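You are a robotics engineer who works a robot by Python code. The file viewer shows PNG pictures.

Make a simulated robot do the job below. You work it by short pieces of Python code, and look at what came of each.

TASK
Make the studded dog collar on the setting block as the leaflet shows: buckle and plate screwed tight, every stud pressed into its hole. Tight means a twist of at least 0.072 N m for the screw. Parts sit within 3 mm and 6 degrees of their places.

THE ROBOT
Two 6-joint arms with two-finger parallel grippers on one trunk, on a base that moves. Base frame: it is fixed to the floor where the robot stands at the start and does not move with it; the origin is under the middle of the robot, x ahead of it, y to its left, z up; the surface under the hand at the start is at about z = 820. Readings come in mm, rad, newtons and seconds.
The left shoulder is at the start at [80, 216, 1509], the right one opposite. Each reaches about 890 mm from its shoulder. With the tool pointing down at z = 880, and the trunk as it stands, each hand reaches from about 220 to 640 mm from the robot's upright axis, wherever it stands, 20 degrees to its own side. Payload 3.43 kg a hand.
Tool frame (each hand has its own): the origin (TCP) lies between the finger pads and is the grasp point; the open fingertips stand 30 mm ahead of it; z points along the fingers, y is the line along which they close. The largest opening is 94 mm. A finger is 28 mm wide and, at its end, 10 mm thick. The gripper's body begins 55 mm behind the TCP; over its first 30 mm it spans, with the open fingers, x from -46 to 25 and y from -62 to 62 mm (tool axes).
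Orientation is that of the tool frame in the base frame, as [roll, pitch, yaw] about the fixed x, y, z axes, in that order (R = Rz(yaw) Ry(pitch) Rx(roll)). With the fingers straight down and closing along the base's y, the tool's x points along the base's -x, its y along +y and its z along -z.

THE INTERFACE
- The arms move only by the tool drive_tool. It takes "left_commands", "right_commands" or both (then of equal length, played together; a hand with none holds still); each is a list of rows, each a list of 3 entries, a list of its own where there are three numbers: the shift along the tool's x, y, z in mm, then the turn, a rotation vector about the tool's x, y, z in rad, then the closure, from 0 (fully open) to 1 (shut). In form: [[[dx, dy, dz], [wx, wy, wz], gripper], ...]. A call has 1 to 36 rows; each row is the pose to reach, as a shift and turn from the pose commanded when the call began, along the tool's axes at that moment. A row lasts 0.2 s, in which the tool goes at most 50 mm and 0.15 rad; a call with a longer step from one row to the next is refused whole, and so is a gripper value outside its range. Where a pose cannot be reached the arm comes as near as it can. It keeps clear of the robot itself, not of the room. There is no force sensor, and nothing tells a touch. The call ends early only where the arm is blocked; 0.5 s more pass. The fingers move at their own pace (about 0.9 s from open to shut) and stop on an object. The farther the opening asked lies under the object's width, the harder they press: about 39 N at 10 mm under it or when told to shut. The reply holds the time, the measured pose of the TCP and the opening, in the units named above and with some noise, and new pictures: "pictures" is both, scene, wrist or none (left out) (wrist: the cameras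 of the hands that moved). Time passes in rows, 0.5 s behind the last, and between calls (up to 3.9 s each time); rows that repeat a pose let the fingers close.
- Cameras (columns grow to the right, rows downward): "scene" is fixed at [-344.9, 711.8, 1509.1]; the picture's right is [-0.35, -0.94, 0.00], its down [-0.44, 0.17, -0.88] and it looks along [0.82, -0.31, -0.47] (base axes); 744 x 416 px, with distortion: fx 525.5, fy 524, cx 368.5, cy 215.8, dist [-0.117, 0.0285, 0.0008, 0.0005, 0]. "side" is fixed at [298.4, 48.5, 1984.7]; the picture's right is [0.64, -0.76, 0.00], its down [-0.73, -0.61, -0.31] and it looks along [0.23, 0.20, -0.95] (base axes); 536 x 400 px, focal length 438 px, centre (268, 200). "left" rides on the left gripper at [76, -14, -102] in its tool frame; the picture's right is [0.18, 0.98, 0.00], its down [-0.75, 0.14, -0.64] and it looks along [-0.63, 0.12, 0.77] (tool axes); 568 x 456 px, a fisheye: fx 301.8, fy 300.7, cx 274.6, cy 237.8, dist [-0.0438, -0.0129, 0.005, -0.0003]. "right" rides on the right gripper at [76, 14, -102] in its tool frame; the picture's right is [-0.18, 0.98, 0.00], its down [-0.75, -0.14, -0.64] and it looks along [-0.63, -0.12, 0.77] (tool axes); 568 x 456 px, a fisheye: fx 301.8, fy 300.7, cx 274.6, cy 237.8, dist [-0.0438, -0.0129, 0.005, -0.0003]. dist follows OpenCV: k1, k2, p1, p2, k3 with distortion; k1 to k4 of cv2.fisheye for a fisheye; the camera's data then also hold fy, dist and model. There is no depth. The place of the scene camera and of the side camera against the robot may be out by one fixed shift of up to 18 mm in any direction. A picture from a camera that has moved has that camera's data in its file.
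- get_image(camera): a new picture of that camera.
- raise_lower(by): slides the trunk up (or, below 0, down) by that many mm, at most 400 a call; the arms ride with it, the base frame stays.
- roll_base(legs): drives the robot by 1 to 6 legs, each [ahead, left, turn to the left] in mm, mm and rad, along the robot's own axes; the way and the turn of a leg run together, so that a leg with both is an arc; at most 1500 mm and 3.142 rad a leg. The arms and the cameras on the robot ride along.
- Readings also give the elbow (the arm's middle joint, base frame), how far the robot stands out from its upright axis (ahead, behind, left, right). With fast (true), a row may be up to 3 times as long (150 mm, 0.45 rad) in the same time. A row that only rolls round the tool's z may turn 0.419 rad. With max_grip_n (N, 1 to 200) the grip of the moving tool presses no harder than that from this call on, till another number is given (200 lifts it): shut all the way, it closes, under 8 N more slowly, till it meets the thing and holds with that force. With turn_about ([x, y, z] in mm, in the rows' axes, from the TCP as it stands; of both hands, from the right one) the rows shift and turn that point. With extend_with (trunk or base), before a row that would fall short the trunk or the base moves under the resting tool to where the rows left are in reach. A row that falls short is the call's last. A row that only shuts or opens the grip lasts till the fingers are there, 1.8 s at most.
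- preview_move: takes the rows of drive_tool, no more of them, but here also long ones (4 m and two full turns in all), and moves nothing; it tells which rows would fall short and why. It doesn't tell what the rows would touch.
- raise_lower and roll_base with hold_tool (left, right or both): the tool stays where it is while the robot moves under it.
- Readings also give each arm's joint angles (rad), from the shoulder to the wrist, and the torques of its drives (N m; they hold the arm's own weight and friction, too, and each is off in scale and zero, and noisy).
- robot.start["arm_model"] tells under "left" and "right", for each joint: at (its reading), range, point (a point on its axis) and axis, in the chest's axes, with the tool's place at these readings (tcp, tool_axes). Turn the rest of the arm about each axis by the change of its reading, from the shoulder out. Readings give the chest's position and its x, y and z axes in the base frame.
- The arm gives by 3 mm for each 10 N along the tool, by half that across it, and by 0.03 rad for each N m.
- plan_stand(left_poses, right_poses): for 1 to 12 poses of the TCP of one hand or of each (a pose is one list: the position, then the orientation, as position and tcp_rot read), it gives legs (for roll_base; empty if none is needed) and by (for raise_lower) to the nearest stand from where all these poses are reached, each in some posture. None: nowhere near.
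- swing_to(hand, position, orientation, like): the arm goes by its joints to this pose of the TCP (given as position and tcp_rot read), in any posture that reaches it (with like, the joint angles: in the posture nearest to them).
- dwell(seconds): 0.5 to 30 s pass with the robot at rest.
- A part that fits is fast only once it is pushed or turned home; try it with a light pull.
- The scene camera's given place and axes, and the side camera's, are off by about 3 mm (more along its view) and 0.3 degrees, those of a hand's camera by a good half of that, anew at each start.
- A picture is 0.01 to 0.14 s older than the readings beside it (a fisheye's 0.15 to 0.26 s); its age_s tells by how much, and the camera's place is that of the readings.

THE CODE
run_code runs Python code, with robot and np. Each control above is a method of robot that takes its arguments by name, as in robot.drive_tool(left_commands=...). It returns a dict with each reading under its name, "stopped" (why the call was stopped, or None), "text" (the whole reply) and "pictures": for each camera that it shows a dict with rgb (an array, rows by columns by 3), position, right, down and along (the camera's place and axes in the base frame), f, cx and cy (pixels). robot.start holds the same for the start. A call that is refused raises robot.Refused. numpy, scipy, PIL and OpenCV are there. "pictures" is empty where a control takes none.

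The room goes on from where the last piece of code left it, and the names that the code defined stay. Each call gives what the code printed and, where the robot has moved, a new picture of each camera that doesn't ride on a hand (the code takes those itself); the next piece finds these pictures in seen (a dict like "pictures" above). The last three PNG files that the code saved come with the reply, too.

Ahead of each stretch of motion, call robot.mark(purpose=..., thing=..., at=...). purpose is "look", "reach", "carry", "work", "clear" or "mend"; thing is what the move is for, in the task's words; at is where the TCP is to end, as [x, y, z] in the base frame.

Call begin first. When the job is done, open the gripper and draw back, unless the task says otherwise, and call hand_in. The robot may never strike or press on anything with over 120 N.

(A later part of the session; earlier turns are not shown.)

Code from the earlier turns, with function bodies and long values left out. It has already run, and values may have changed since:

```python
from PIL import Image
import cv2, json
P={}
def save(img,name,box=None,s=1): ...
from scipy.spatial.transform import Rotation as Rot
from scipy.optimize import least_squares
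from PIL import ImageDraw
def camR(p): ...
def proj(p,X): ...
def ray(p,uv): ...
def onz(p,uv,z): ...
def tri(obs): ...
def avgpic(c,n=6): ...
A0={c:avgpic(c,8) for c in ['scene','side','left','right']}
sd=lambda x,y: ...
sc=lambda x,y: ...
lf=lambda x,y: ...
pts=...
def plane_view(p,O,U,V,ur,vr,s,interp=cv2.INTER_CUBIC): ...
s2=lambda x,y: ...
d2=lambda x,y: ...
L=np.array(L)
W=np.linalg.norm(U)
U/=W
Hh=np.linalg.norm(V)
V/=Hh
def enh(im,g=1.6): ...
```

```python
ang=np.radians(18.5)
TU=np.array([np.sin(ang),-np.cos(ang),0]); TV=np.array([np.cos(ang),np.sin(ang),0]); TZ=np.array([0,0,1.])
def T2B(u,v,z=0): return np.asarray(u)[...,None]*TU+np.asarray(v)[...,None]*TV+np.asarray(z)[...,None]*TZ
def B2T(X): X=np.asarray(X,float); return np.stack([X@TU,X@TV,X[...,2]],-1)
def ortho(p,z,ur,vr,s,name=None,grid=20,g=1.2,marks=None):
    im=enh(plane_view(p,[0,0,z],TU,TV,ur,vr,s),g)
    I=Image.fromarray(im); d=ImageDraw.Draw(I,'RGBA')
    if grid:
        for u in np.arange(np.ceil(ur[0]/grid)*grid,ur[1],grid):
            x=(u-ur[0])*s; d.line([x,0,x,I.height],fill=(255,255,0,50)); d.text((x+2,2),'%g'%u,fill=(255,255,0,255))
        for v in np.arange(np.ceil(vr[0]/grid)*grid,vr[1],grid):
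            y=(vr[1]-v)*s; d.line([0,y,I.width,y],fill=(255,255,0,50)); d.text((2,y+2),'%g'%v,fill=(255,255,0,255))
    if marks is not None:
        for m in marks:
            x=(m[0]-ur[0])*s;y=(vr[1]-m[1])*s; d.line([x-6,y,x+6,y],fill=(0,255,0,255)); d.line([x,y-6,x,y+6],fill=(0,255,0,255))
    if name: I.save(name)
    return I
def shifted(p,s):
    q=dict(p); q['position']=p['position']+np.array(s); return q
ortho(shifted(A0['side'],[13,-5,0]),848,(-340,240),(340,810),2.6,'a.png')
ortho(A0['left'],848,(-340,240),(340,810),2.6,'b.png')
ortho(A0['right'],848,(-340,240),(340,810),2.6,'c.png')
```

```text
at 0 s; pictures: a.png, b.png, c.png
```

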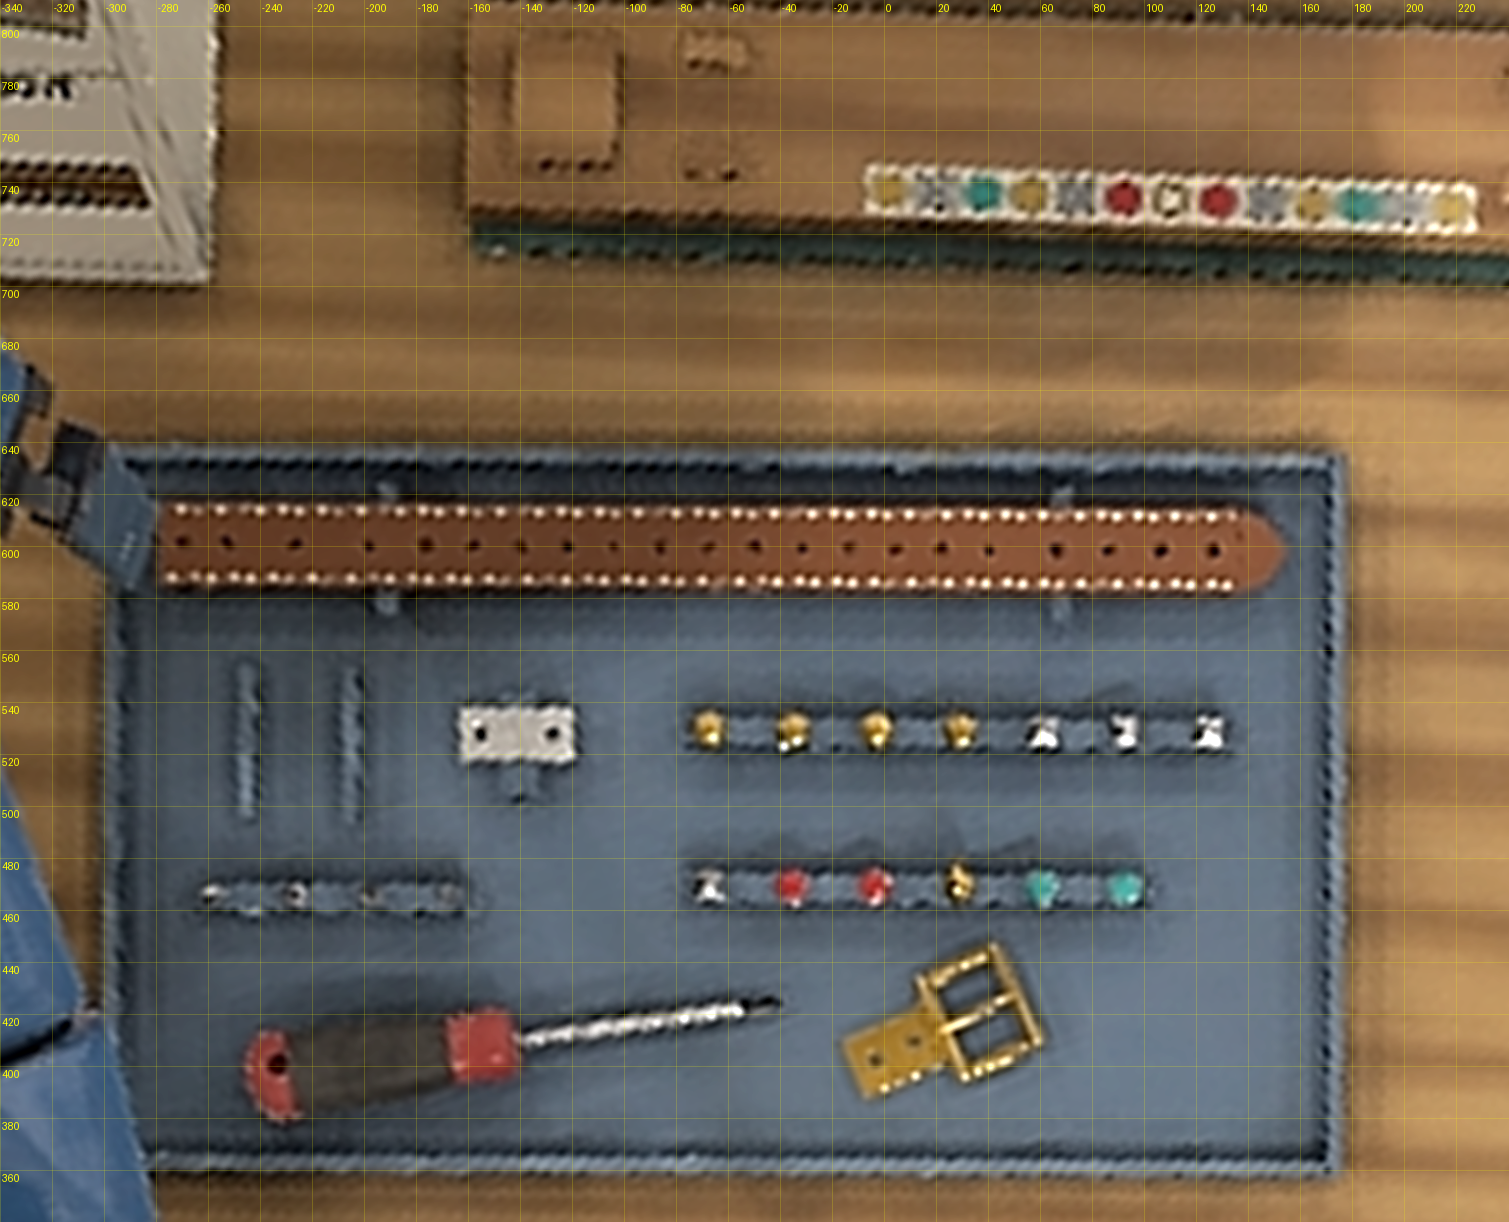

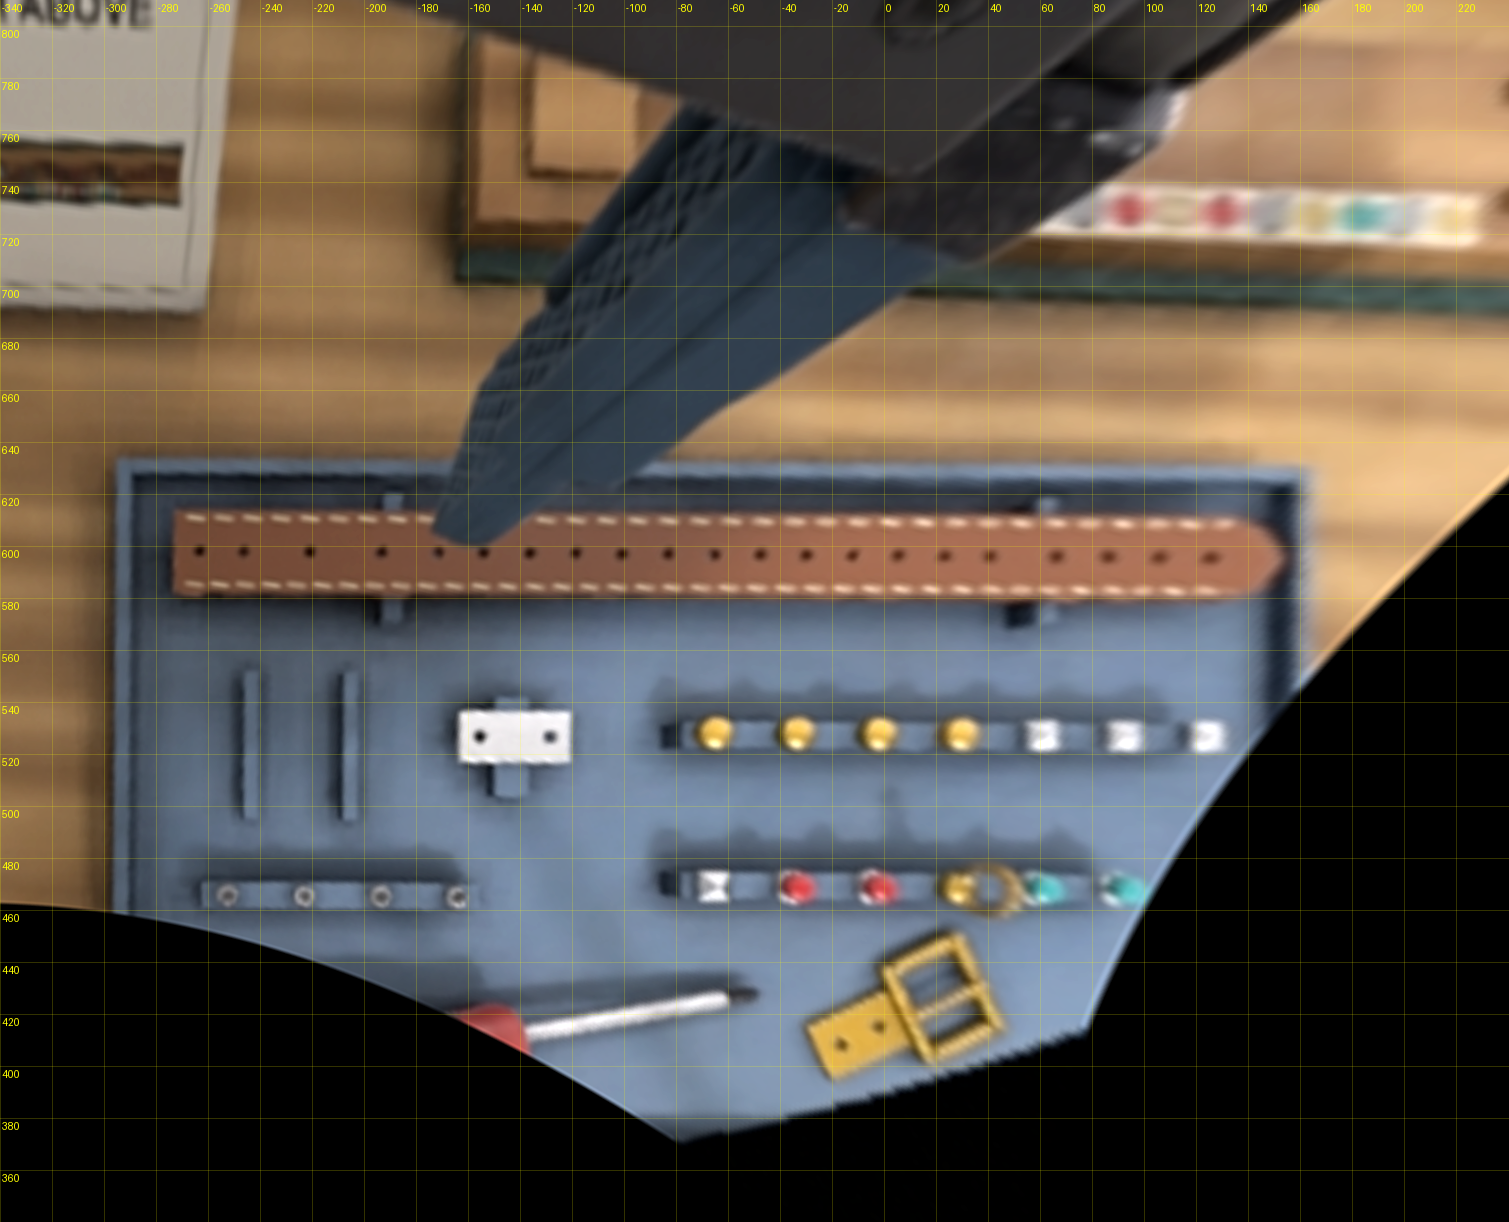

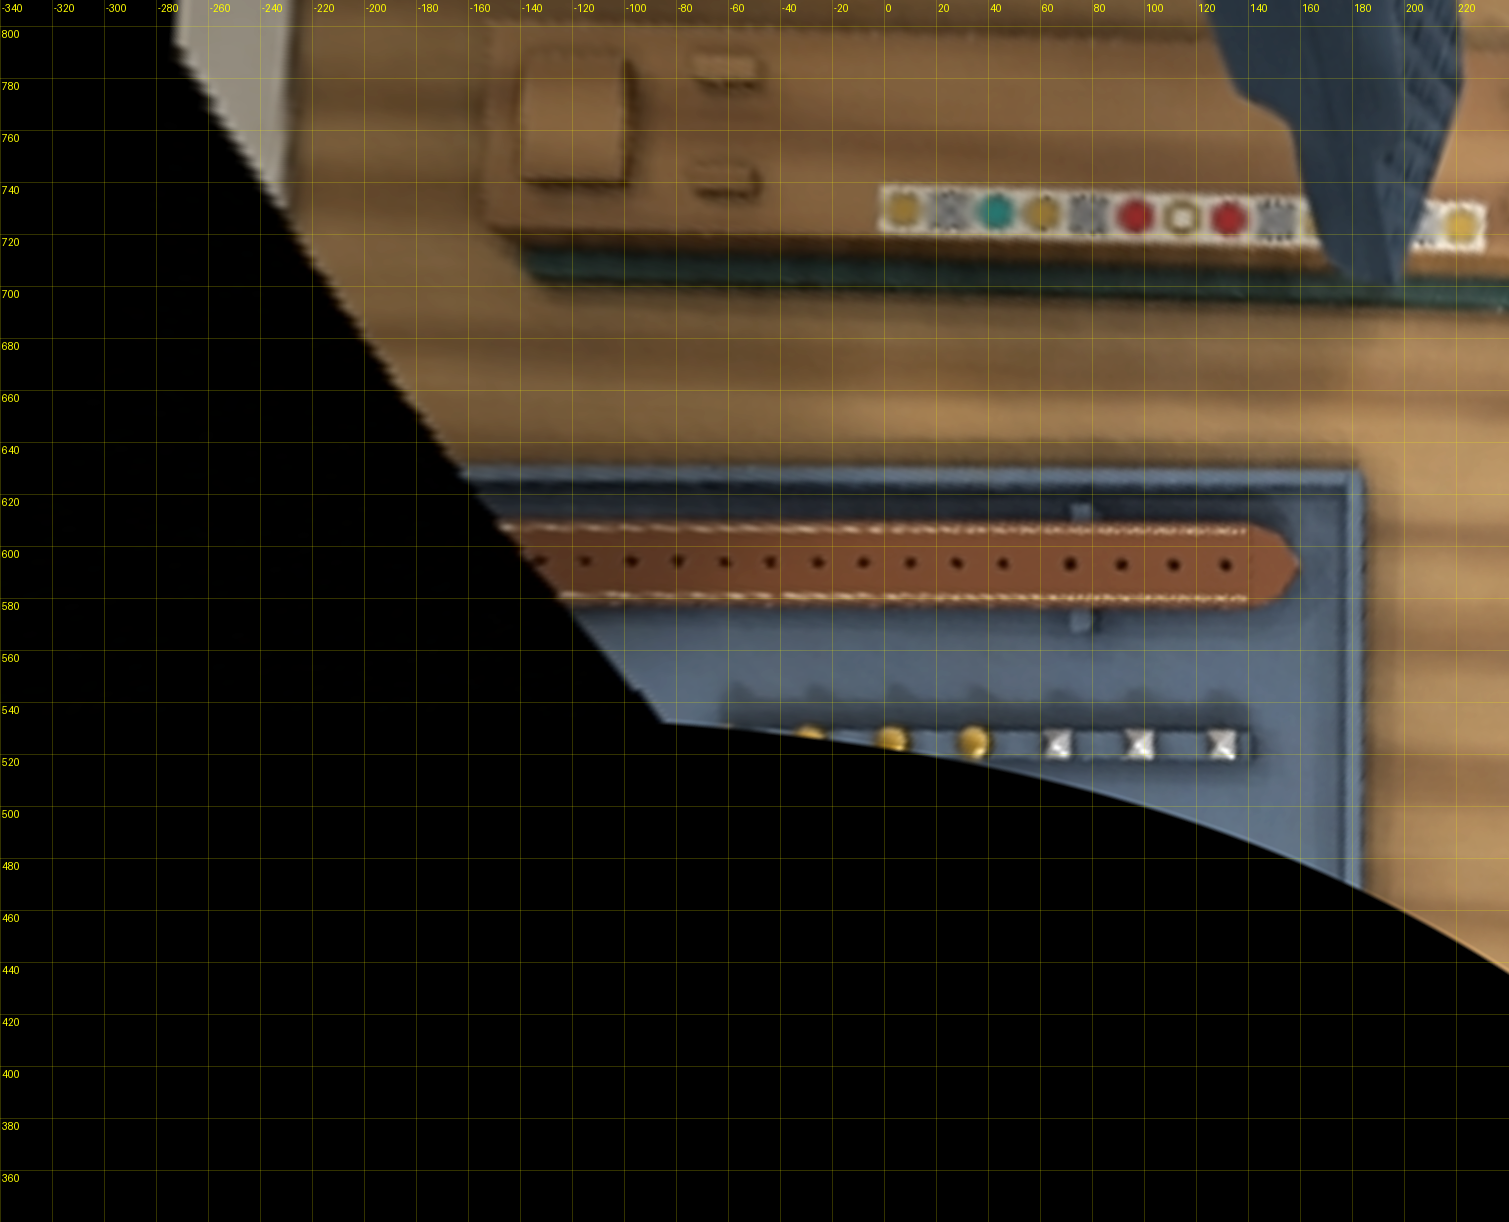

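```python
def gray(p): return p['rgb'].astype(float)@np.array([.4,.4,.2])
def blob(p,uv,r=3,sign=-1,img=None,it=4):
    g=gray(p) if img is None else img
    uv=np.array(uv,float)
    for i in range(it):
        x0,y0=int(round(uv[0])),int(round(uv[1])); R=int(np.ceil(r))+1
        yy,xx=np.mgrid[y0-R:y0+R+1,x0-R:x0+R+1]
        if yy.min()<0 or xx.min()<0 or yy.max()>=g.shape[0] or xx.max()>=g.shape[1]: return None
        w=g[yy,xx]*sign; d=np.hypot(xx-uv[0],yy-uv[1]); m=np.clip(r+.5-d,0,1)
        bg=np.median(w[(d>r-1)&(d<r+1)]); w=w-bg; w=np.clip(w-0.2*(w*m).max(),0,None)*m
        if w.sum()<=0: return None
        uv=np.array([(w*xx).sum(),(w*yy).sum()])/w.sum()
    return uv
def px(p,z,u,v): return proj(p,T2B(u,v,z))
sideS=shifted(A0['side'],[13,-5,0])
def o2(x,y): return (-340+x/2.6,810-y/2.6)
obs=[] # name, cam, uv
hs_side=[(183,541),(227,542),(295,544),(369,545),(427,545),(473,546),(521,546),(568,547),(614,547),(660,547),(708,547),(755,547),(802,548),(849,548),(896,549),(942,548),(990,550),(1056,550),(1108,550),(1161,550),(1214,551)]
hs_left=[(199,551),(244,551),(310,552),(382,552),(439,552),(484,553),(530,553),(576,553),(622,554),(668,554),(715,554),(760,555),(807,555),(852,556),(899,556),(945,556),(991,557),(1057,557),(1108,557),(1160,557),(1211,557)]
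hs_right={7:(585,561),8:(631,561),9:(678,561),10:(724,562),11:(770,562),12:(818,562),13:(863,562),14:(910,562),15:(957,563),16:(1003,563),17:(1070,564),18:(1121,564),19:(1173,565),20:(1225,565)}
for i in range(21):
    obs.append(('h%d'%i,'side',blob(A0['side'],px(sideS,848,*o2(*hs_side[i])),1.8)))
    if i not in(4,5): obs.append(('h%d'%i,'left',blob(A0['left'],px(A0['left'],848,*o2(*hs_left[i])),3)))
    if i in hs_right: obs.append(('h%d'%i,'right',blob(A0['right'],px(A0['right'],848,*o2(*hs_right[i])),3)))
for i,xy in {0:(196,513),1:(230,497),2:(279,473),3:(330,449),4:(370,428),17:(756,241),18:(783,228),19:(811,214),20:(838,201)}.items():
    obs.append(('h%d'%i,'scene',blob(A0['scene'],sc(*xy),1.8)))
oth={'pL':((481,734),(480,737),None,(517,500)),'pR':((553,734),(550,737),None,(566,477)),'bk1':((875,1059),(842,1045),None,(986,515)),'bk0':((914,1041),(880,1027),None,(994,492))}
for k,(a,b,c,d) in oth.items():
    obs.append((k,'side',blob(A0['side'],px(sideS,848,*o2(*a)),1.8)))
    obs.append((k,'left',blob(A0['left'],px(A0['left'],848,*o2(*b)),2.5)))
    obs.append((k,'scene',blob(A0['scene'],sc(*d),1.8)))
def redness(p): a=p['rgb'].astype(float); return a[...,0]-a[...,1]
for k,(a,b,c,d,sg) in {'cardR1':((1124,199),(1129,210),(1136,216),(596,117),1),'cardR2':((1218,201),(1221,212),(1229,218),(647,94),1),'cardT1':((982,194),None,(995,211),(515,148),-1),'cardT2':((1358,206),(1360,217),None,None,-1)}.items():
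    obs.append((k,'side',blob(A0['side'],px(sideS,848,*o2(*a)),3.5,sg,redness(A0['side']))))
    if b: obs.append((k,'left',blob(A0['left'],px(A0['left'],848,*o2(*b)),4,sg,redness(A0['left']))))
    if c: obs.append((k,'right',blob(A0['right'],px(A0['right'],848,*o2(*c)),5.5,sg,redness(A0['right']))))
    if d: obs.append((k,'scene',blob(A0['scene'],sc(*d),3,sg,redness(A0['scene']))))
for k,(a,b) in enumerate([((72,297),(113,45)),((1306,680),(1088,1120)),((345,1078),(182,757))]):
    obs.append(('L%d'%k,'scene',np.array(s2(*a))));obs.append(('L%d'%k,'side',np.array(d2(*b))))
names=sorted(set(o[0] for o in obs)); cams=['scene','side','left','right']
def adj(p,d):
    q=dict(p); Rm=Rot.from_rotvec(d[3:6]).as_matrix()
    q['position']=p['position']+d[:3]
    for k in ['right','down','along']: q[k]=Rm@p[k]
    return q
X0=np.array([tri([(A0[c],uv) for n2,c,uv in obs if n2==n])[0] for n in names])
def res(x):
    sh=x[:3]; D=x[3:27].reshape(4,6); X=x[27:].reshape(-1,3)
    C={c:adj(A0[c],D[i]+(np.r_[sh,0,0,0] if i<2 else 0)) for i,c in enumerate(cams)}
    r=[(proj(C[c],X[names.index(n)])-uv)/(0.25 if n[0]!='L' else .7) for n,c,uv in obs]
    sg=np.array([[2.5]*3+[.004]*3]*2+[[1.2]*3+[.0025]*3]*2)
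    return np.r_[np.ravel(r),sh/12,(D/sg).ravel()]
s=least_squares(res,np.r_[np.zeros(27),X0.ravel()],loss='soft_l1')
print(s.x[:3]);print(s.x[3:27].reshape(4,6)*[1,1,1,1000,1000,1000]); print(np.sqrt(np.mean(s.fun**2)))
XB=dict(zip(names,s.x[27:].reshape(-1,3)))
for n in sorted(names,key=lambda n:(n[0],len(n),n)): print(n,B2T(XB[n]))
D0=s.x[3:27].reshape(4,6).copy(); D0[:2,:3]+=s.x[:3]
C0={c:adj(A0[c],D0[i]) for i,c in enumerate(cams)}
```

```text
[14.28 -6.05 -5.44]
[[ 0.57  0.08  0.54  0.97  0.48 -1.26]
 [-0.16 -0.31 -0.78 -3.24  1.28 -0.59]
 [-1.34  0.15  0.4   0.02  0.24 -0.22]
 [ 1.08 -0.09 -0.34 -0.86 -2.74 -0.52]]
0.3071113807676852
L0 [-672.76  867.   1086.55]
L1 [-258.3   707.44  822.49]
L2 [-678.25  716.88  827.79]
bk0 [ 15.74 408.75 829.64]
bk1 [  0.54 401.5  829.41]
cardR1 [ 97.18 730.08 845.76]
cardR2 [132.98 729.21 845.47]
cardT1 [ 42.95 732.12 845.27]
cardT2 [187.17 726.94 846.19]
h0 [-263.57  598.38  844.65]
h1 [-246.42  598.23  844.26]
h2 [-220.69  597.75  844.99]
h3 [-192.54  597.85  844.09]
h4 [-170.67  597.75  844.78]
h5 [  70.08  294.98 2036.71]
h6 [-134.33  597.73  843.44]
h7 [-116.71  597.5   844.08]
h8 [-98.86 597.2  844.17]
h9 [-80.82 597.23 844.26]
h10 [-62.54 596.93 844.28]
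h11 [-44.86 596.96 844.26]
h12 [-26.65 596.76 843.89]
h13 [ -8.88 596.67 844.2 ]
h14 [  9.17 596.6  843.91]
h15 [ 27.11 596.44 844.06]
h16 [ 45.07 596.21 843.92]
h17 [ 71.08 596.15 843.87]
h18 [ 91.09 595.93 843.93]
h19 [111.19 595.79 843.85]
h20 [131.37 595.68 843.78]
pL [-151.18  526.72  837.68]
pR [-123.08  526.53  837.21]
at 0 s; pictures: none, as the robot has not moved
```

```python
ortho(C0['side'],820,(-500,520),(100,960),1.5,'a.png',grid=50)
ortho(C0['right'],846,(-180,380),(690,830),3,'b.png')
ortho(C0['side'],846,(-180,380),(690,830),3,'c.png')
def Rdown(yaw_x):  # tool x direction angle in table frame (0=+u, 90=+v), z down
    x=np.cos(yaw_x)*TU+np.sin(yaw_x)*TV; z=-TZ; return np.array([x,np.cross(z,x),z]).T
def pose(u,v,z,a): return list(map(float,T2B(u,v,z)))+list(map(float,Rot.from_matrix(Rdown(np.radians(a))).as_euler('xyz')))
for nm,kw in {'L all':dict(left_poses=[pose(-90,768,880,180),pose(225,760,880,180),pose(-250,466,880,180),pose(120,525,880,180)]),
  'R all':dict(right_poses=[pose(-90,768,880,0),pose(225,760,880,0),pose(-250,466,880,0),pose(120,525,880,0)]),
  'both':dict(left_poses=[pose(-90,768,880,180),pose(-250,466,880,180)],right_poses=[pose(-90,768,1000,-90)])}.items():
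    try:
        r=robot.plan_stand(**kw); print(nm,r['text'])
    except Exception as e: print(nm,e)
```

```text
L all legs: [[75.0, -150.0, 0.0], [0.0, 0.0, -0.524]]
by: -100.0
R all legs: None
by: None
both legs: None
by: None
at 0 s; pictures: scene, side, a.png, b.png, c.png
```

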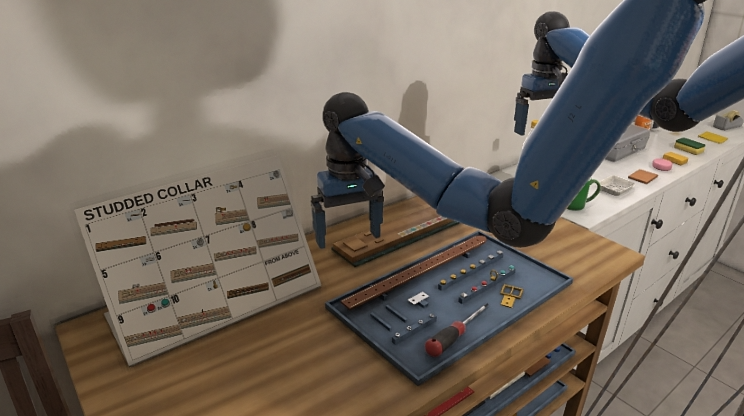

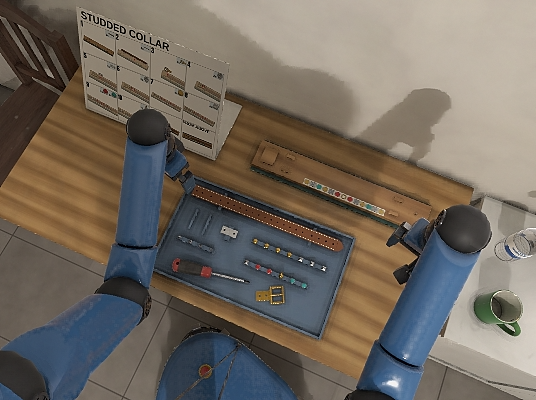

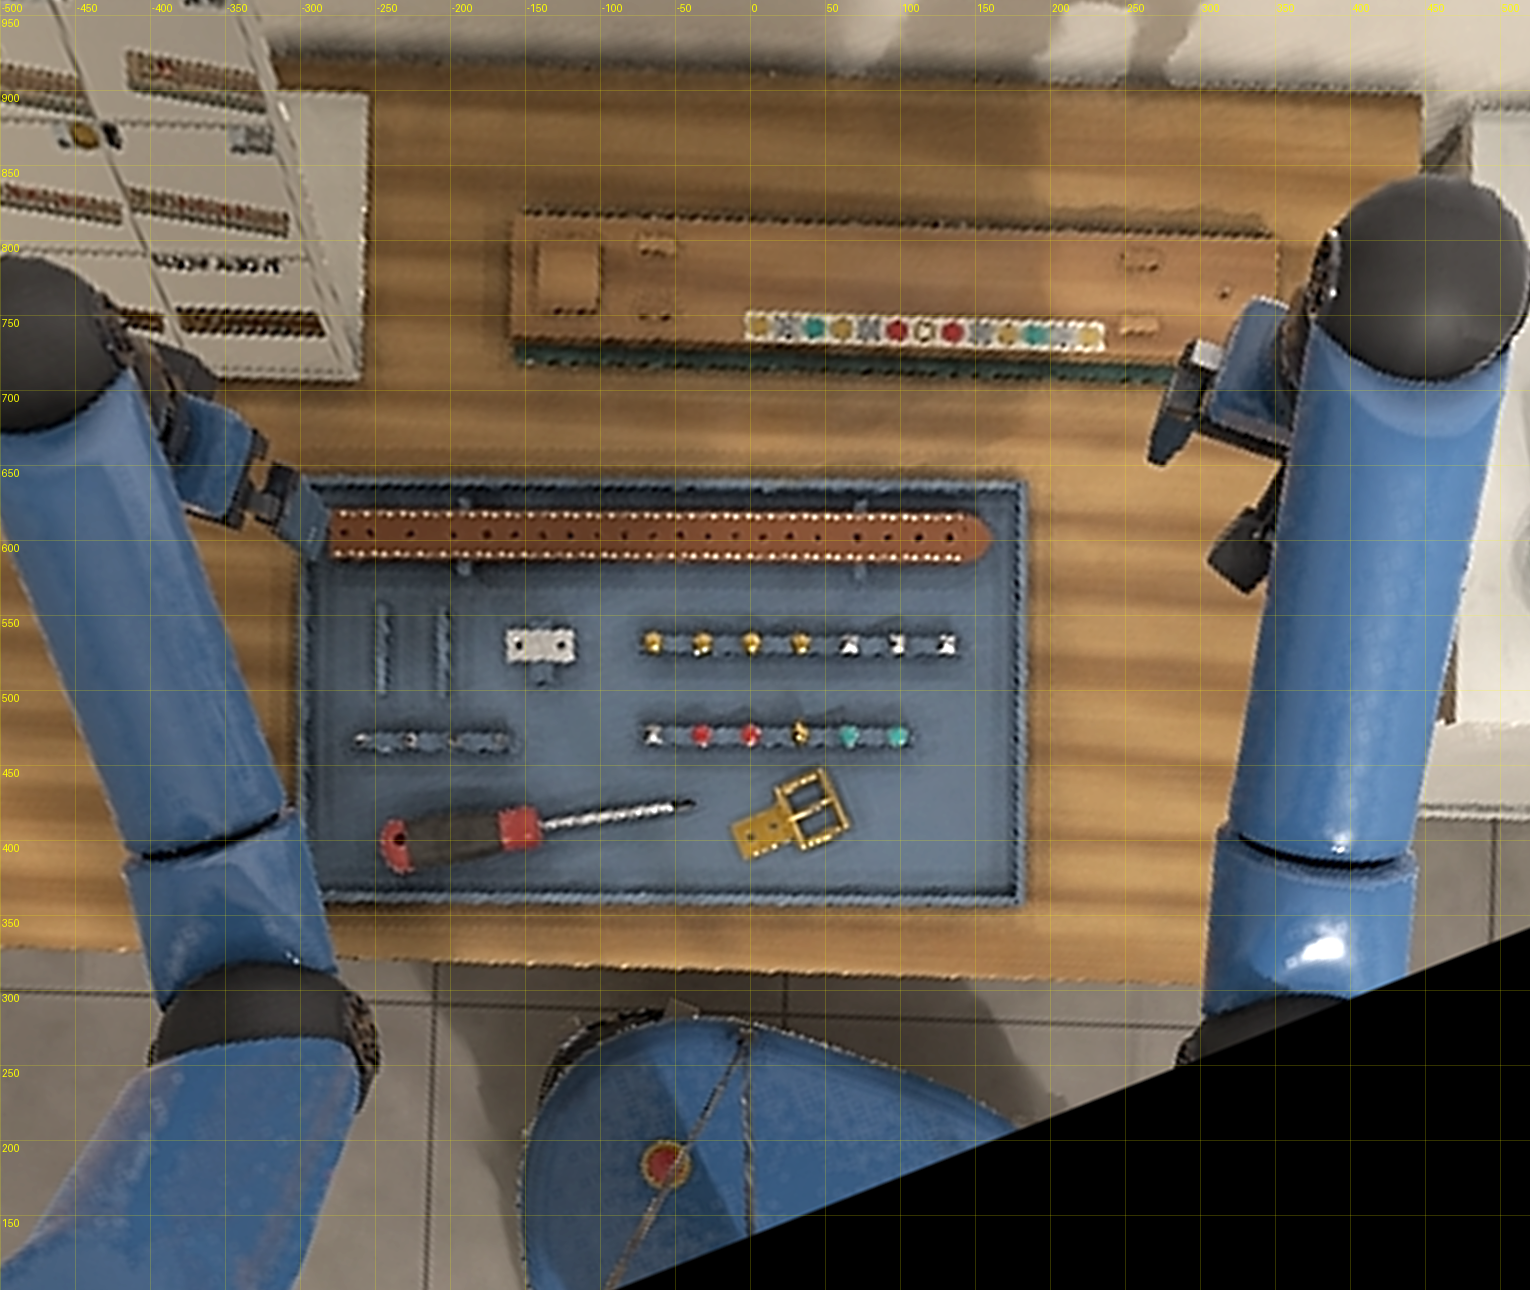

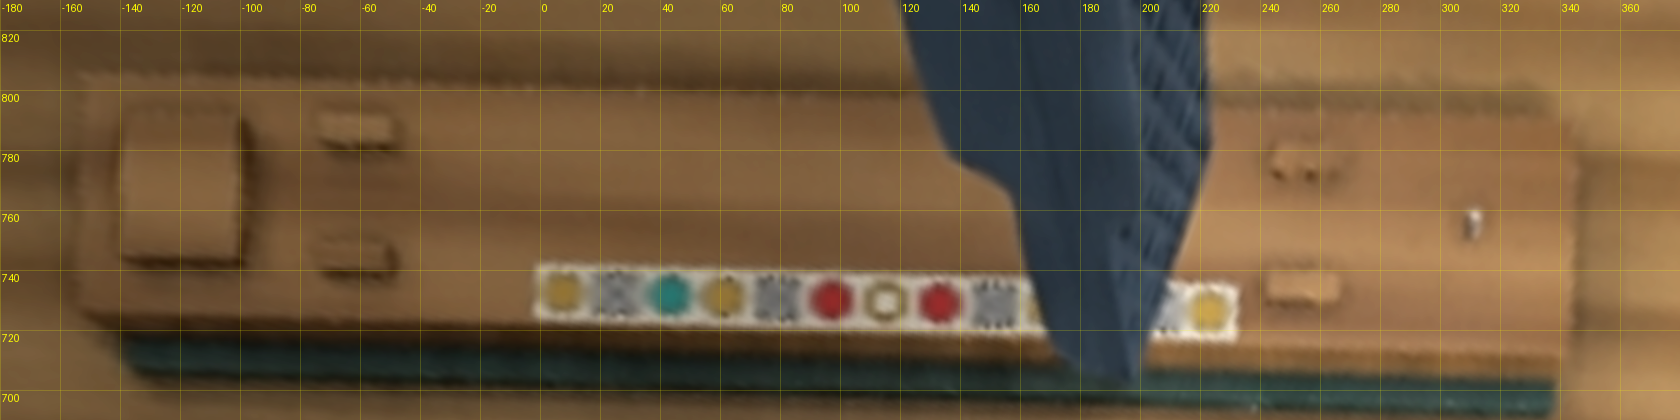

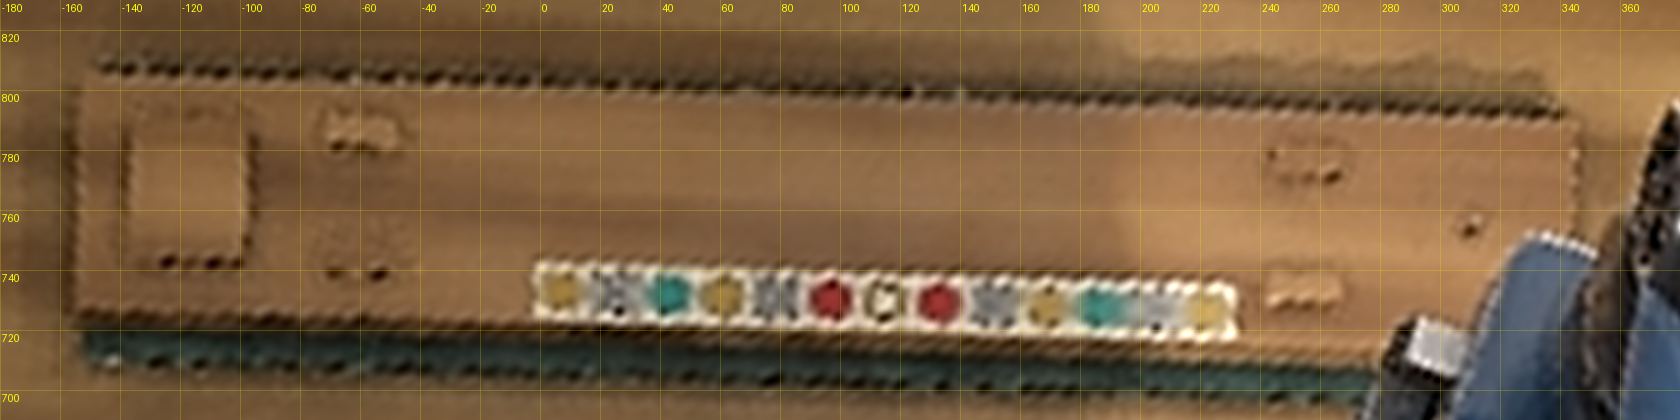

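```python
def standinfo(r):
    if r.get('legs') is None: return None
    x=y=h=0
    for a,l,t in r['legs']:
        x+=a*np.cos(h)-l*np.sin(h); y+=a*np.sin(h)+l*np.cos(h); h+=t
    n=np.radians(16.7); v0=x*np.cos(n)+y*np.sin(n); hh=n-h
    ext=max(222*np.cos(hh-np.radians(c)) for c in(60,-60,180))+110
    return r['legs'],r['by'],'u0,v0',B2T([x,y,0])[:2],'h',round(np.degrees(hh),1),'front',round(v0+ext)
for v in [760,800,840,880,920,960]:
    print(v,'L',standinfo(robot.plan_stand(left_poses=[pose(-100,v,880,-90)])))
    print(v,'R',standinfo(robot.plan_stand(right_poses=[pose(200,v,880,-90)])))
for v in [680,700,720,740,760]:
    print(v,'B',standinfo(robot.plan_stand(left_poses=[pose(-50,v,880,-90)],right_poses=[pose(50,v,1000,-90)])))
save(enh(A0['scene']['rgb'],1.8),'a.png',(400,230,700,416),5)
save(enh(A0['right']['rgb'],1.2),'b.png',(60,0,300,300),4)
```

```text
760 L ([[75.0, -75.0, 0.0], [0.0, 0.0, -0.262]], -200.0, 'u0,v0', array([94.92, 47.33]), 'h', np.float64(31.7), 'front', 356)
760 R ([[75.0, 0.0, 0.0], [0.0, 0.0, 0.524]], -200.0, 'u0,v0', array([23.8 , 71.12]), 'h', np.float64(-13.3), 'front', 334)
800 L ([[75.0, -75.0, 0.0], [0.0, 0.0, -0.262]], -200.0, 'u0,v0', array([94.92, 47.33]), 'h', np.float64(31.7), 'front', 356)
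800 R ([[75.0, 0.0, 0.0], [0.0, 0.0, 0.524]], -300.0, 'u0,v0', array([23.8 , 71.12]), 'h', np.float64(-13.3), 'front', 334)
840 L ([[75.0, -75.0, 0.0], [0.0, 0.0, -0.262]], -300.0, 'u0,v0', array([94.92, 47.33]), 'h', np.float64(31.7), 'front', 356)
840 R ([[75.0, 0.0, 0.0], [0.0, 0.0, 0.524]], -400.0, 'u0,v0', array([23.8 , 71.12]), 'h', np.float64(-13.3), 'front', 334)
880 L ([[0.0, 75.0, 0.0], [0.0, 0.0, -0.524]], -400.0, 'u0,v0', array([-71.12,  23.8 ]), 'h', np.float64(46.7), 'front', 348)
880 R None
920 L None
920 R None
960 L None
960 R None
680 B ([[75.0, 0.0, 0.0]], -200.0, 'u0,v0', array([23.8 , 71.12]), 'h', np.float64(16.7), 'front', 343)
700 B None
720 B ([[75.0, 0.0, 0.0], [0.0, 0.0, 0.262]], -200.0, 'u0,v0', array([23.8 , 71.12]), 'h', np.float64(1.7), 'front', 298)
740 B None
760 B None
at 0 s; pictures: scene, side, a.png, b.png
```

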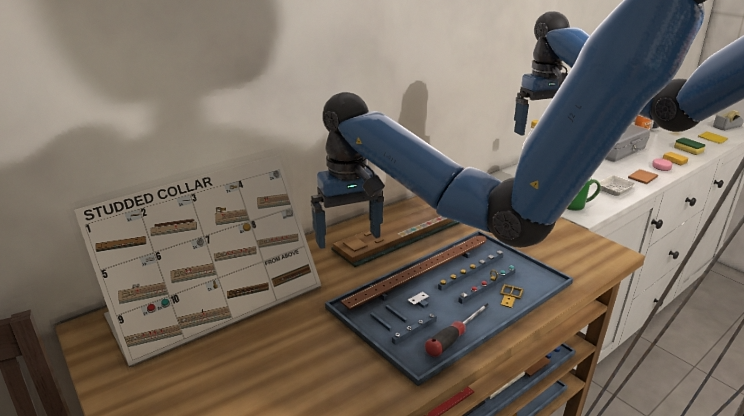

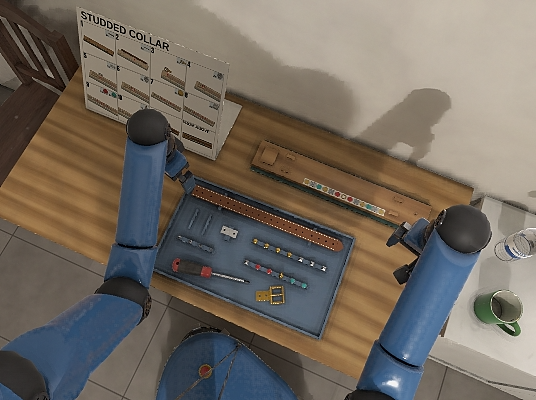

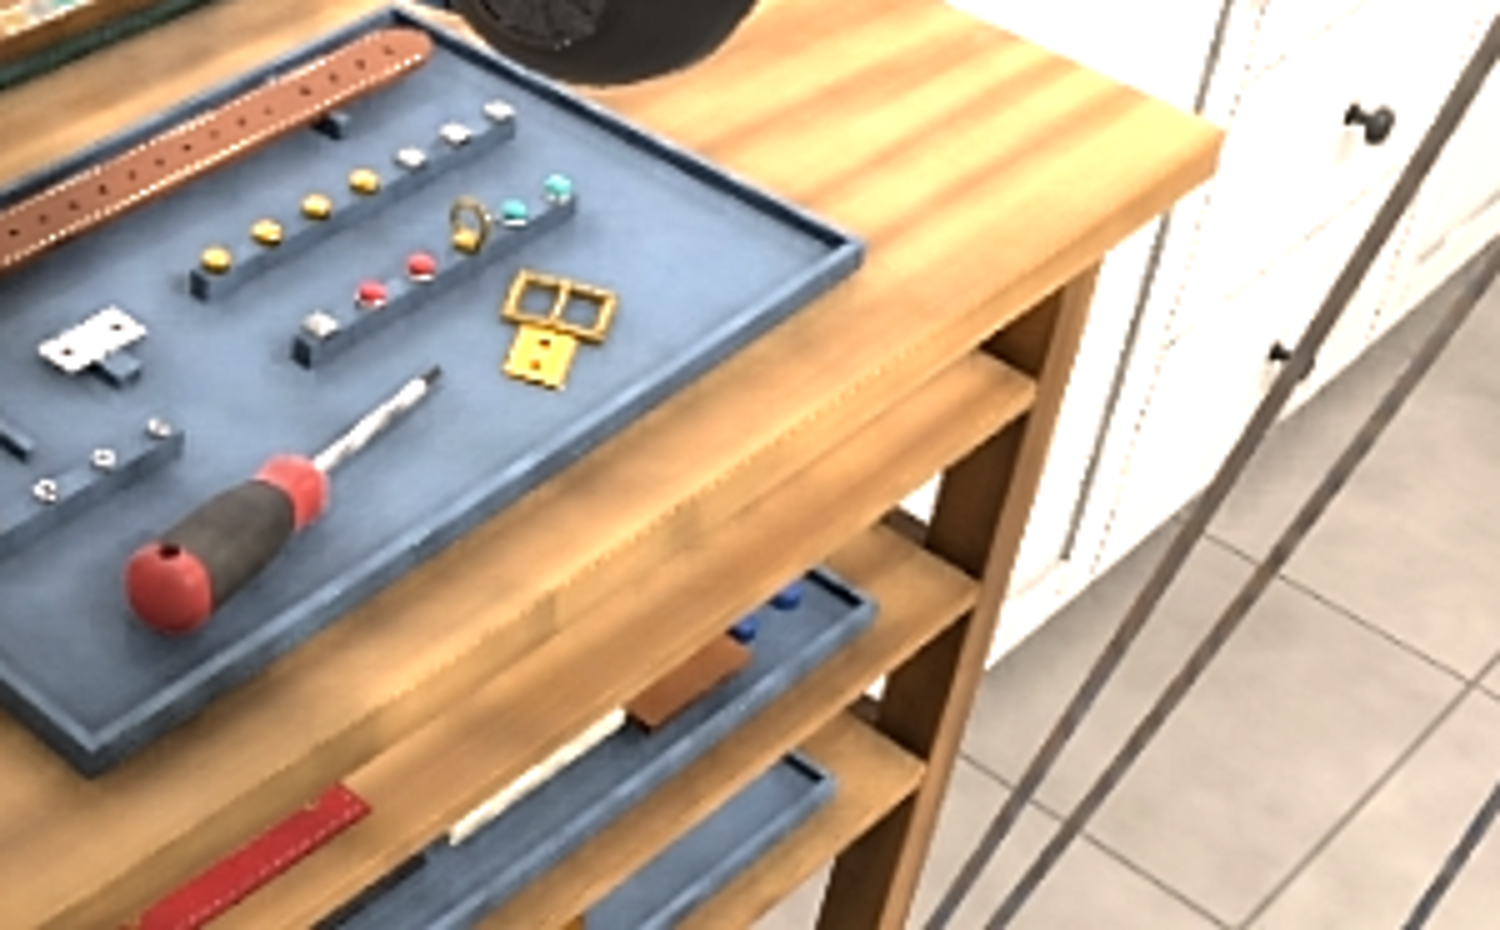

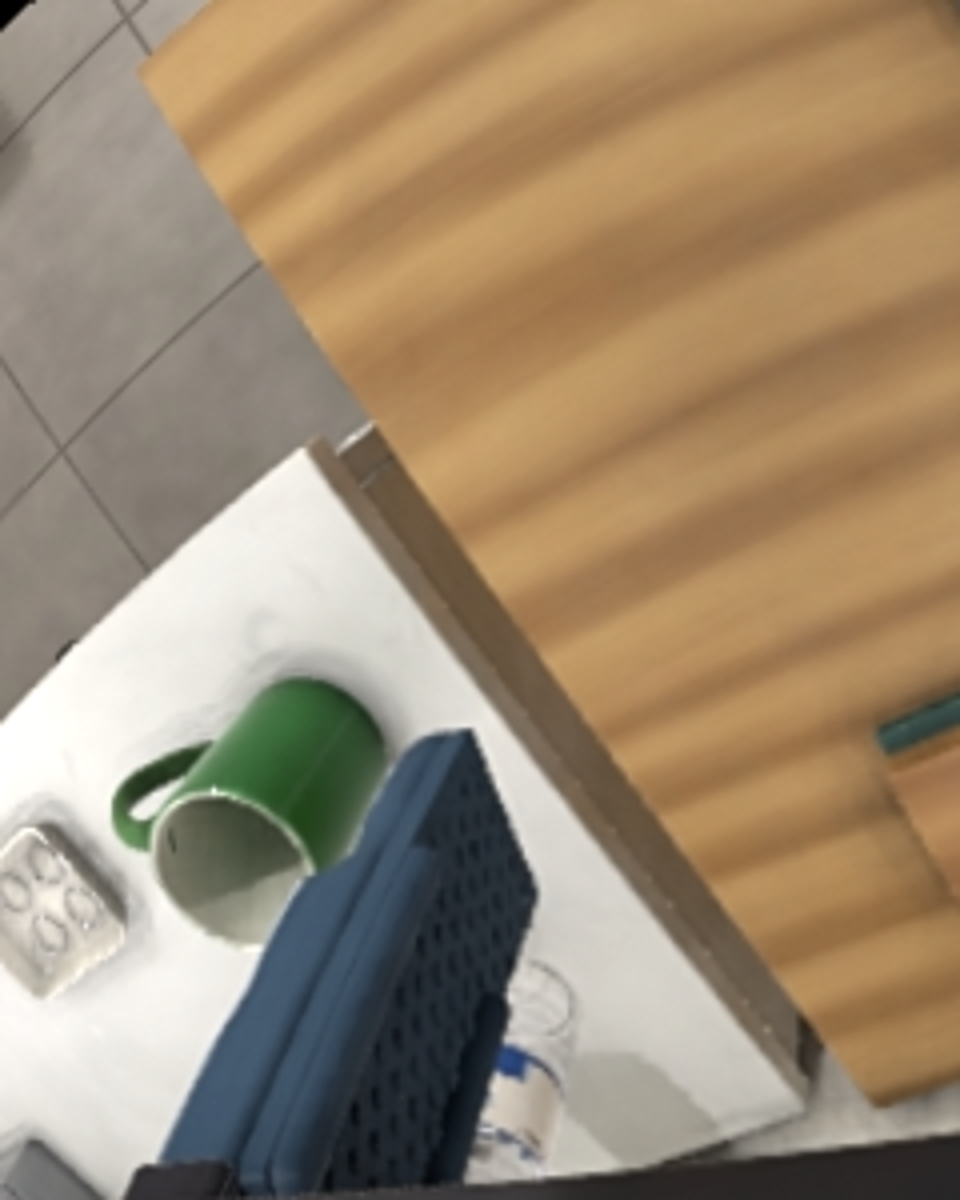

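```python
save(enh(A0['side']['rgb'],1.8),'a.png',(130,300,330,400),7)
save(enh(A0['scene']['rgb'],1.5),'b.png',(540,100,744,416),4)
s3=lambda x,y:(400+(x+.5)/5-.5,230+(y+.5)/5-.5)
def onv(p,uv,v):
    d=ray(p,uv); t=(v-p['position']@TV)/(d@TV); return p['position']+d*t
print('top corner',B2T(onz(C0['scene'],s3(1223,132),820)))
for v in [320,340,360,380]:
    print(v,[B2T(onv(C0['scene'],s3(*q),v)) for q in [(1100,262),(1035,385),(977,583),(923,768),(907,929)]])
```

```text
top corner [425.78 300.14 820.  ]
320 [array([365.66, 320.  , 758.44]), array([325.79, 320.  , 701.91]), array([323.84, 320.  , 572.46]), array([324.39, 320.  , 437.03]), array([374.43, 320.  , 268.56])]
340 [array([421.39, 340.  , 721.98]), array([379.57, 340.  , 662.68]), array([377.52, 340.  , 526.9 ]), array([378.1 , 340.  , 384.85]), array([430.58, 340.  , 208.14])]
360 [array([477.12, 360.  , 685.51]), array([433.34, 360.  , 623.45]), array([431.2 , 360.  , 481.34]), array([431.81, 360.  , 332.67]), array([486.74, 360.  , 147.72])]
380 [array([532.84, 380.  , 649.05]), array([487.12, 380.  , 584.22]), array([484.89, 380.  , 435.78]), array([485.53, 380.  , 280.49]), array([542.9, 380. ,  87.3])]
at 0 s; pictures: a.png, b.png
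```

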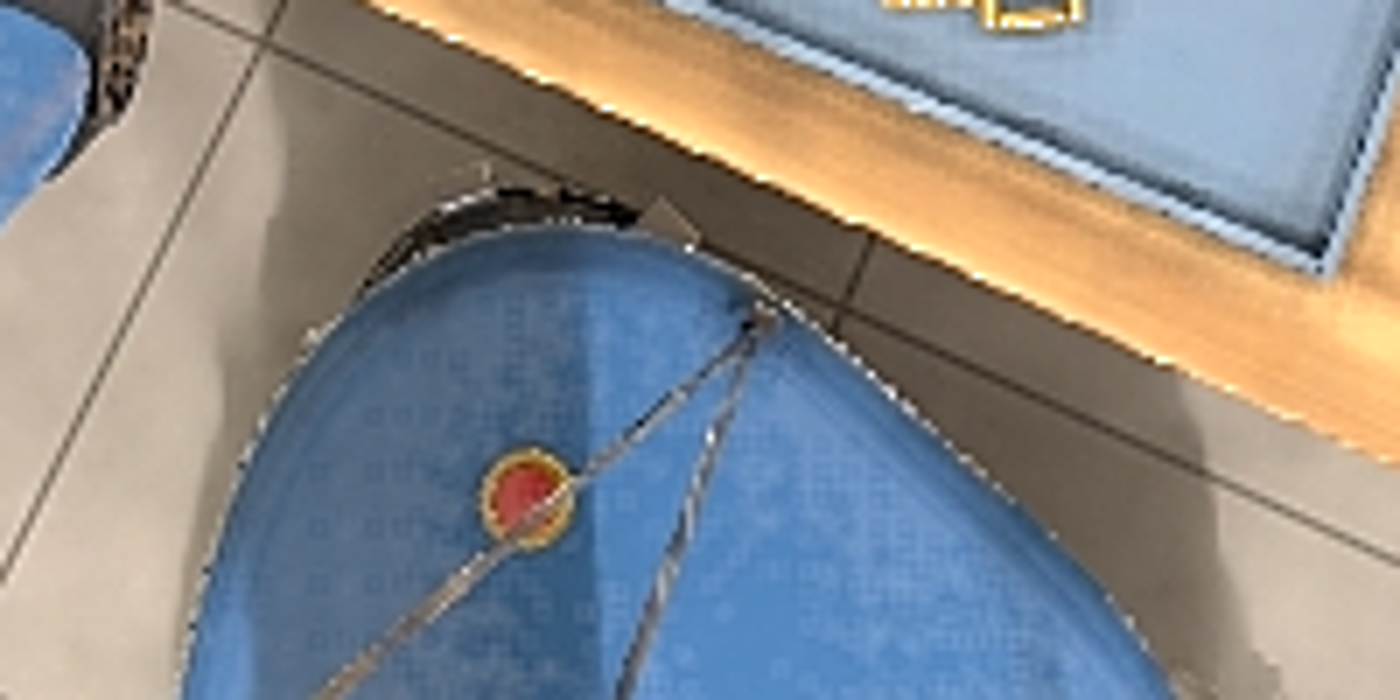

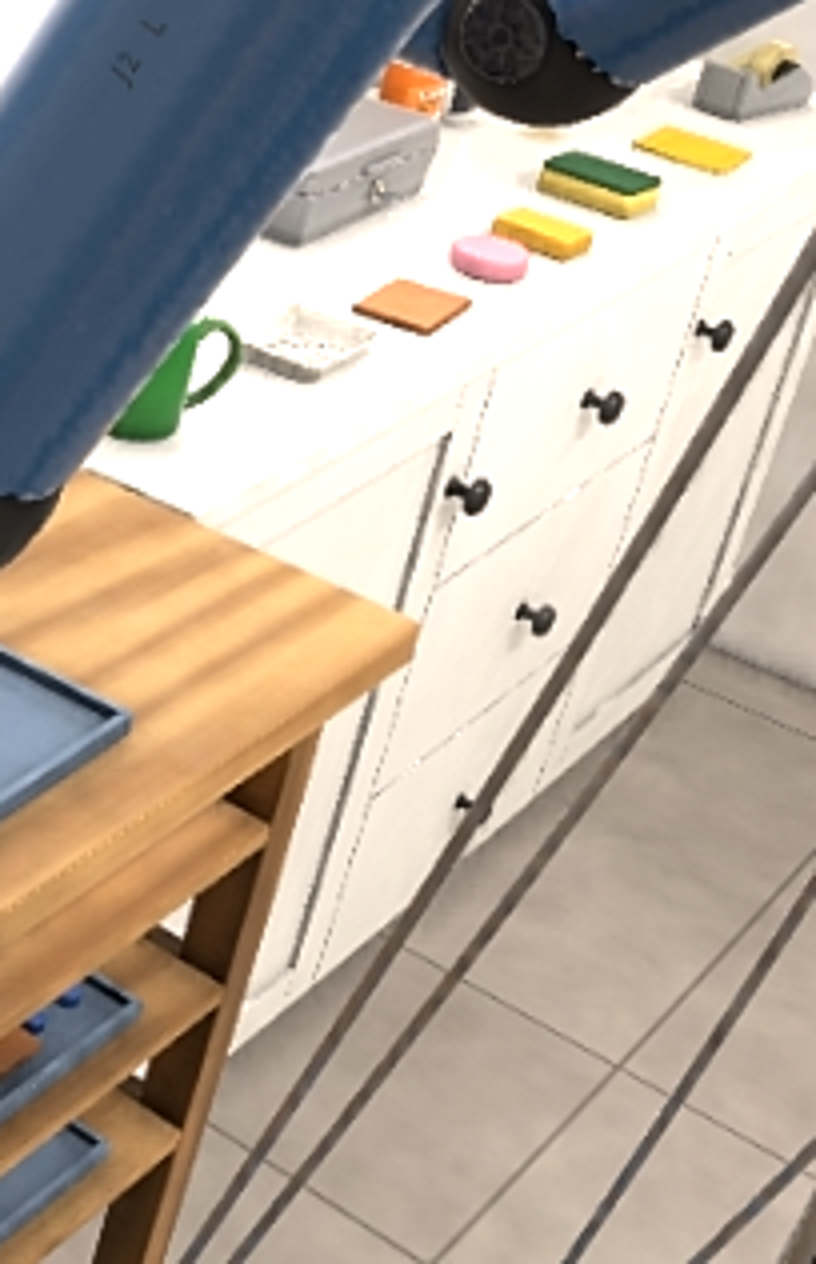

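```python
f1=lambda x,y:(130+(x+.5)/7-.5,300+(y+.5)/7-.5)
f2=lambda x,y:(540+(x+.5)/4-.5,100+(y+.5)/4-.5)
sideL=[[f1(765,315),f1(320,697)],[f1(765,315),f1(622,697)]]
sceneL=[[f2(185,1262),f2(812,250)],[f2(235,1262),f2(812,482)],[f2(568,1262),f2(812,890)],[f2(697,1262),f2(812,1150)]]
def plane(p,l):
    n=np.cross(ray(p,l[0]),ray(p,l[1])); return n,n@p['position']
for i,a in enumerate(sideL):
    for j,b in enumerate(sceneL[:2]):
        n1,d1=plane(C0['side'],a);n2,d2_=plane(C0['scene'],b)
        print(i,j,[np.linalg.solve(np.array([n1,n2,[0,0,1]]),[d1,d2_,z]) for z in(200,300,370,800,1100)])
for j,b in enumerate(sceneL[:2]):
    n2,d2_=plane(C0['scene'],b); d=ray(C0['side'],f1(765,315)); o=C0['side']['position']
    print(j,o+d*(d2_-n2@o)/(n2@d))
```

```text
0 0 [array([240.  , 110.23, 200.  ]), array([219.06, 110.92, 300.  ]), array([204.4 , 111.41, 370.  ]), array([114.34, 114.41, 800.  ]), array([  51.51,  116.5 , 1100.  ])]
0 1 [array([242.95, 109.69, 200.  ]), array([217.91, 111.13, 300.  ]), array([200.37, 112.14, 370.  ]), array([ 92.67, 118.33, 800.  ]), array([  17.53,  122.64, 1100.  ])]
1 0 [array([236.91, 116.35, 200.  ]), array([221.9 , 105.32, 300.  ]), array([211.39,  97.61, 370.  ]), array([146.85,  50.19, 800.  ]), array([ 101.82,   17.12, 1100.  ])]
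1 1 [array([239.69, 117.34, 200.  ]), array([220.58, 104.86, 300.  ]), array([207.21,  96.12, 370.  ]), array([125.05,  42.44, 800.  ]), array([  67.73,    4.99, 1100.  ])]
0 [229.07 110.59 252.22]
1 [229.2  110.48 254.92]
at 0 s; pictures: none, as the robot has not moved
```

```python
ang=np.radians(16.7)
TU=np.array([np.sin(ang),-np.cos(ang),0]); TV=np.array([np.cos(ang),np.sin(ang),0])
MT=np.array([TU,TV,TZ])
for n in ['h0','h10','h20','bk0','bk1','pL','pR','cardR1','cardT1','cardT2']: print(n,B2T(XB[n]))
tgt=T2B(-35,108,0)[:2]; th=float(ang)
c,s_=np.cos(th/2),np.sin(th/2); leg=np.array([[c,s_],[-s_,c]])@tgt/(np.sin(th/2)/(th/2))
print(leg)
robot.mark(purpose='reach',thing='strap',at=list(map(float,XB['h10']+[0,0,27])))
r=robot.roll_base(legs=[[float(leg[0]),float(leg[1]),th]]); print(r['text'])
```

```text
h0 [-282.23  589.81  844.65]
h10 [-81.26 594.67 844.28]
h20 [112.59 599.52 843.78]
bk0 [  2.9  409.04 829.64]
bk1 [-12.07 401.32 829.41]
pL [-167.66  521.72  837.68]
pR [-139.56  522.41  837.21]
cardR1 [ 74.2  732.77 845.76]
cardT1 [ 19.93 733.11 845.27]
cardT2 [164.25 732.46 846.19]
[102.13  50.49]
time: 2.2
left_position: [396.8, 626.6, 1041.0]
left_tcp_rot: [-3.14, -0.003, -2.853]
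left_opening: 94.2
left_joint angles: [0.562, 0.264, 0.0, 1.672, 0.0, -1.936, -0.562]
left_joint torques: [-0.85, 12.94, 0.25, 3.69, 0.34, 0.0, -0.07]
left_elbow: [190.8, 390.2, 1167.5]
right_position: [708.5, 168.6, 1133.5]
right_tcp_rot: [-3.14, -0.002, -2.853]
right_opening: 93.9
right_joint angles: [-0.25, 0.66, 0.0, 1.325, 0.0, -1.984, 0.25]
right_joint torques: [3.17, 28.94, 1.21, 9.29, -0.15, -0.12, -0.27]
right_elbow: [447.0, 10.4, 1243.3]
trunk travel left (down, up): [-840.0, 0.0]
robot x, y, heading: [91.0, 64.0, 0.288]
stands out: [669.0, 402.0, 513.0, 373.0]
chest position: [92.8, 65.7, 1508.6]
chest axes: [[0.9581, 0.2863, -0.0012], [-0.2863, 0.9581, -0.001], [0.0008, 0.0013, 1.0]]
at 2 s; pictures: scene, side
```

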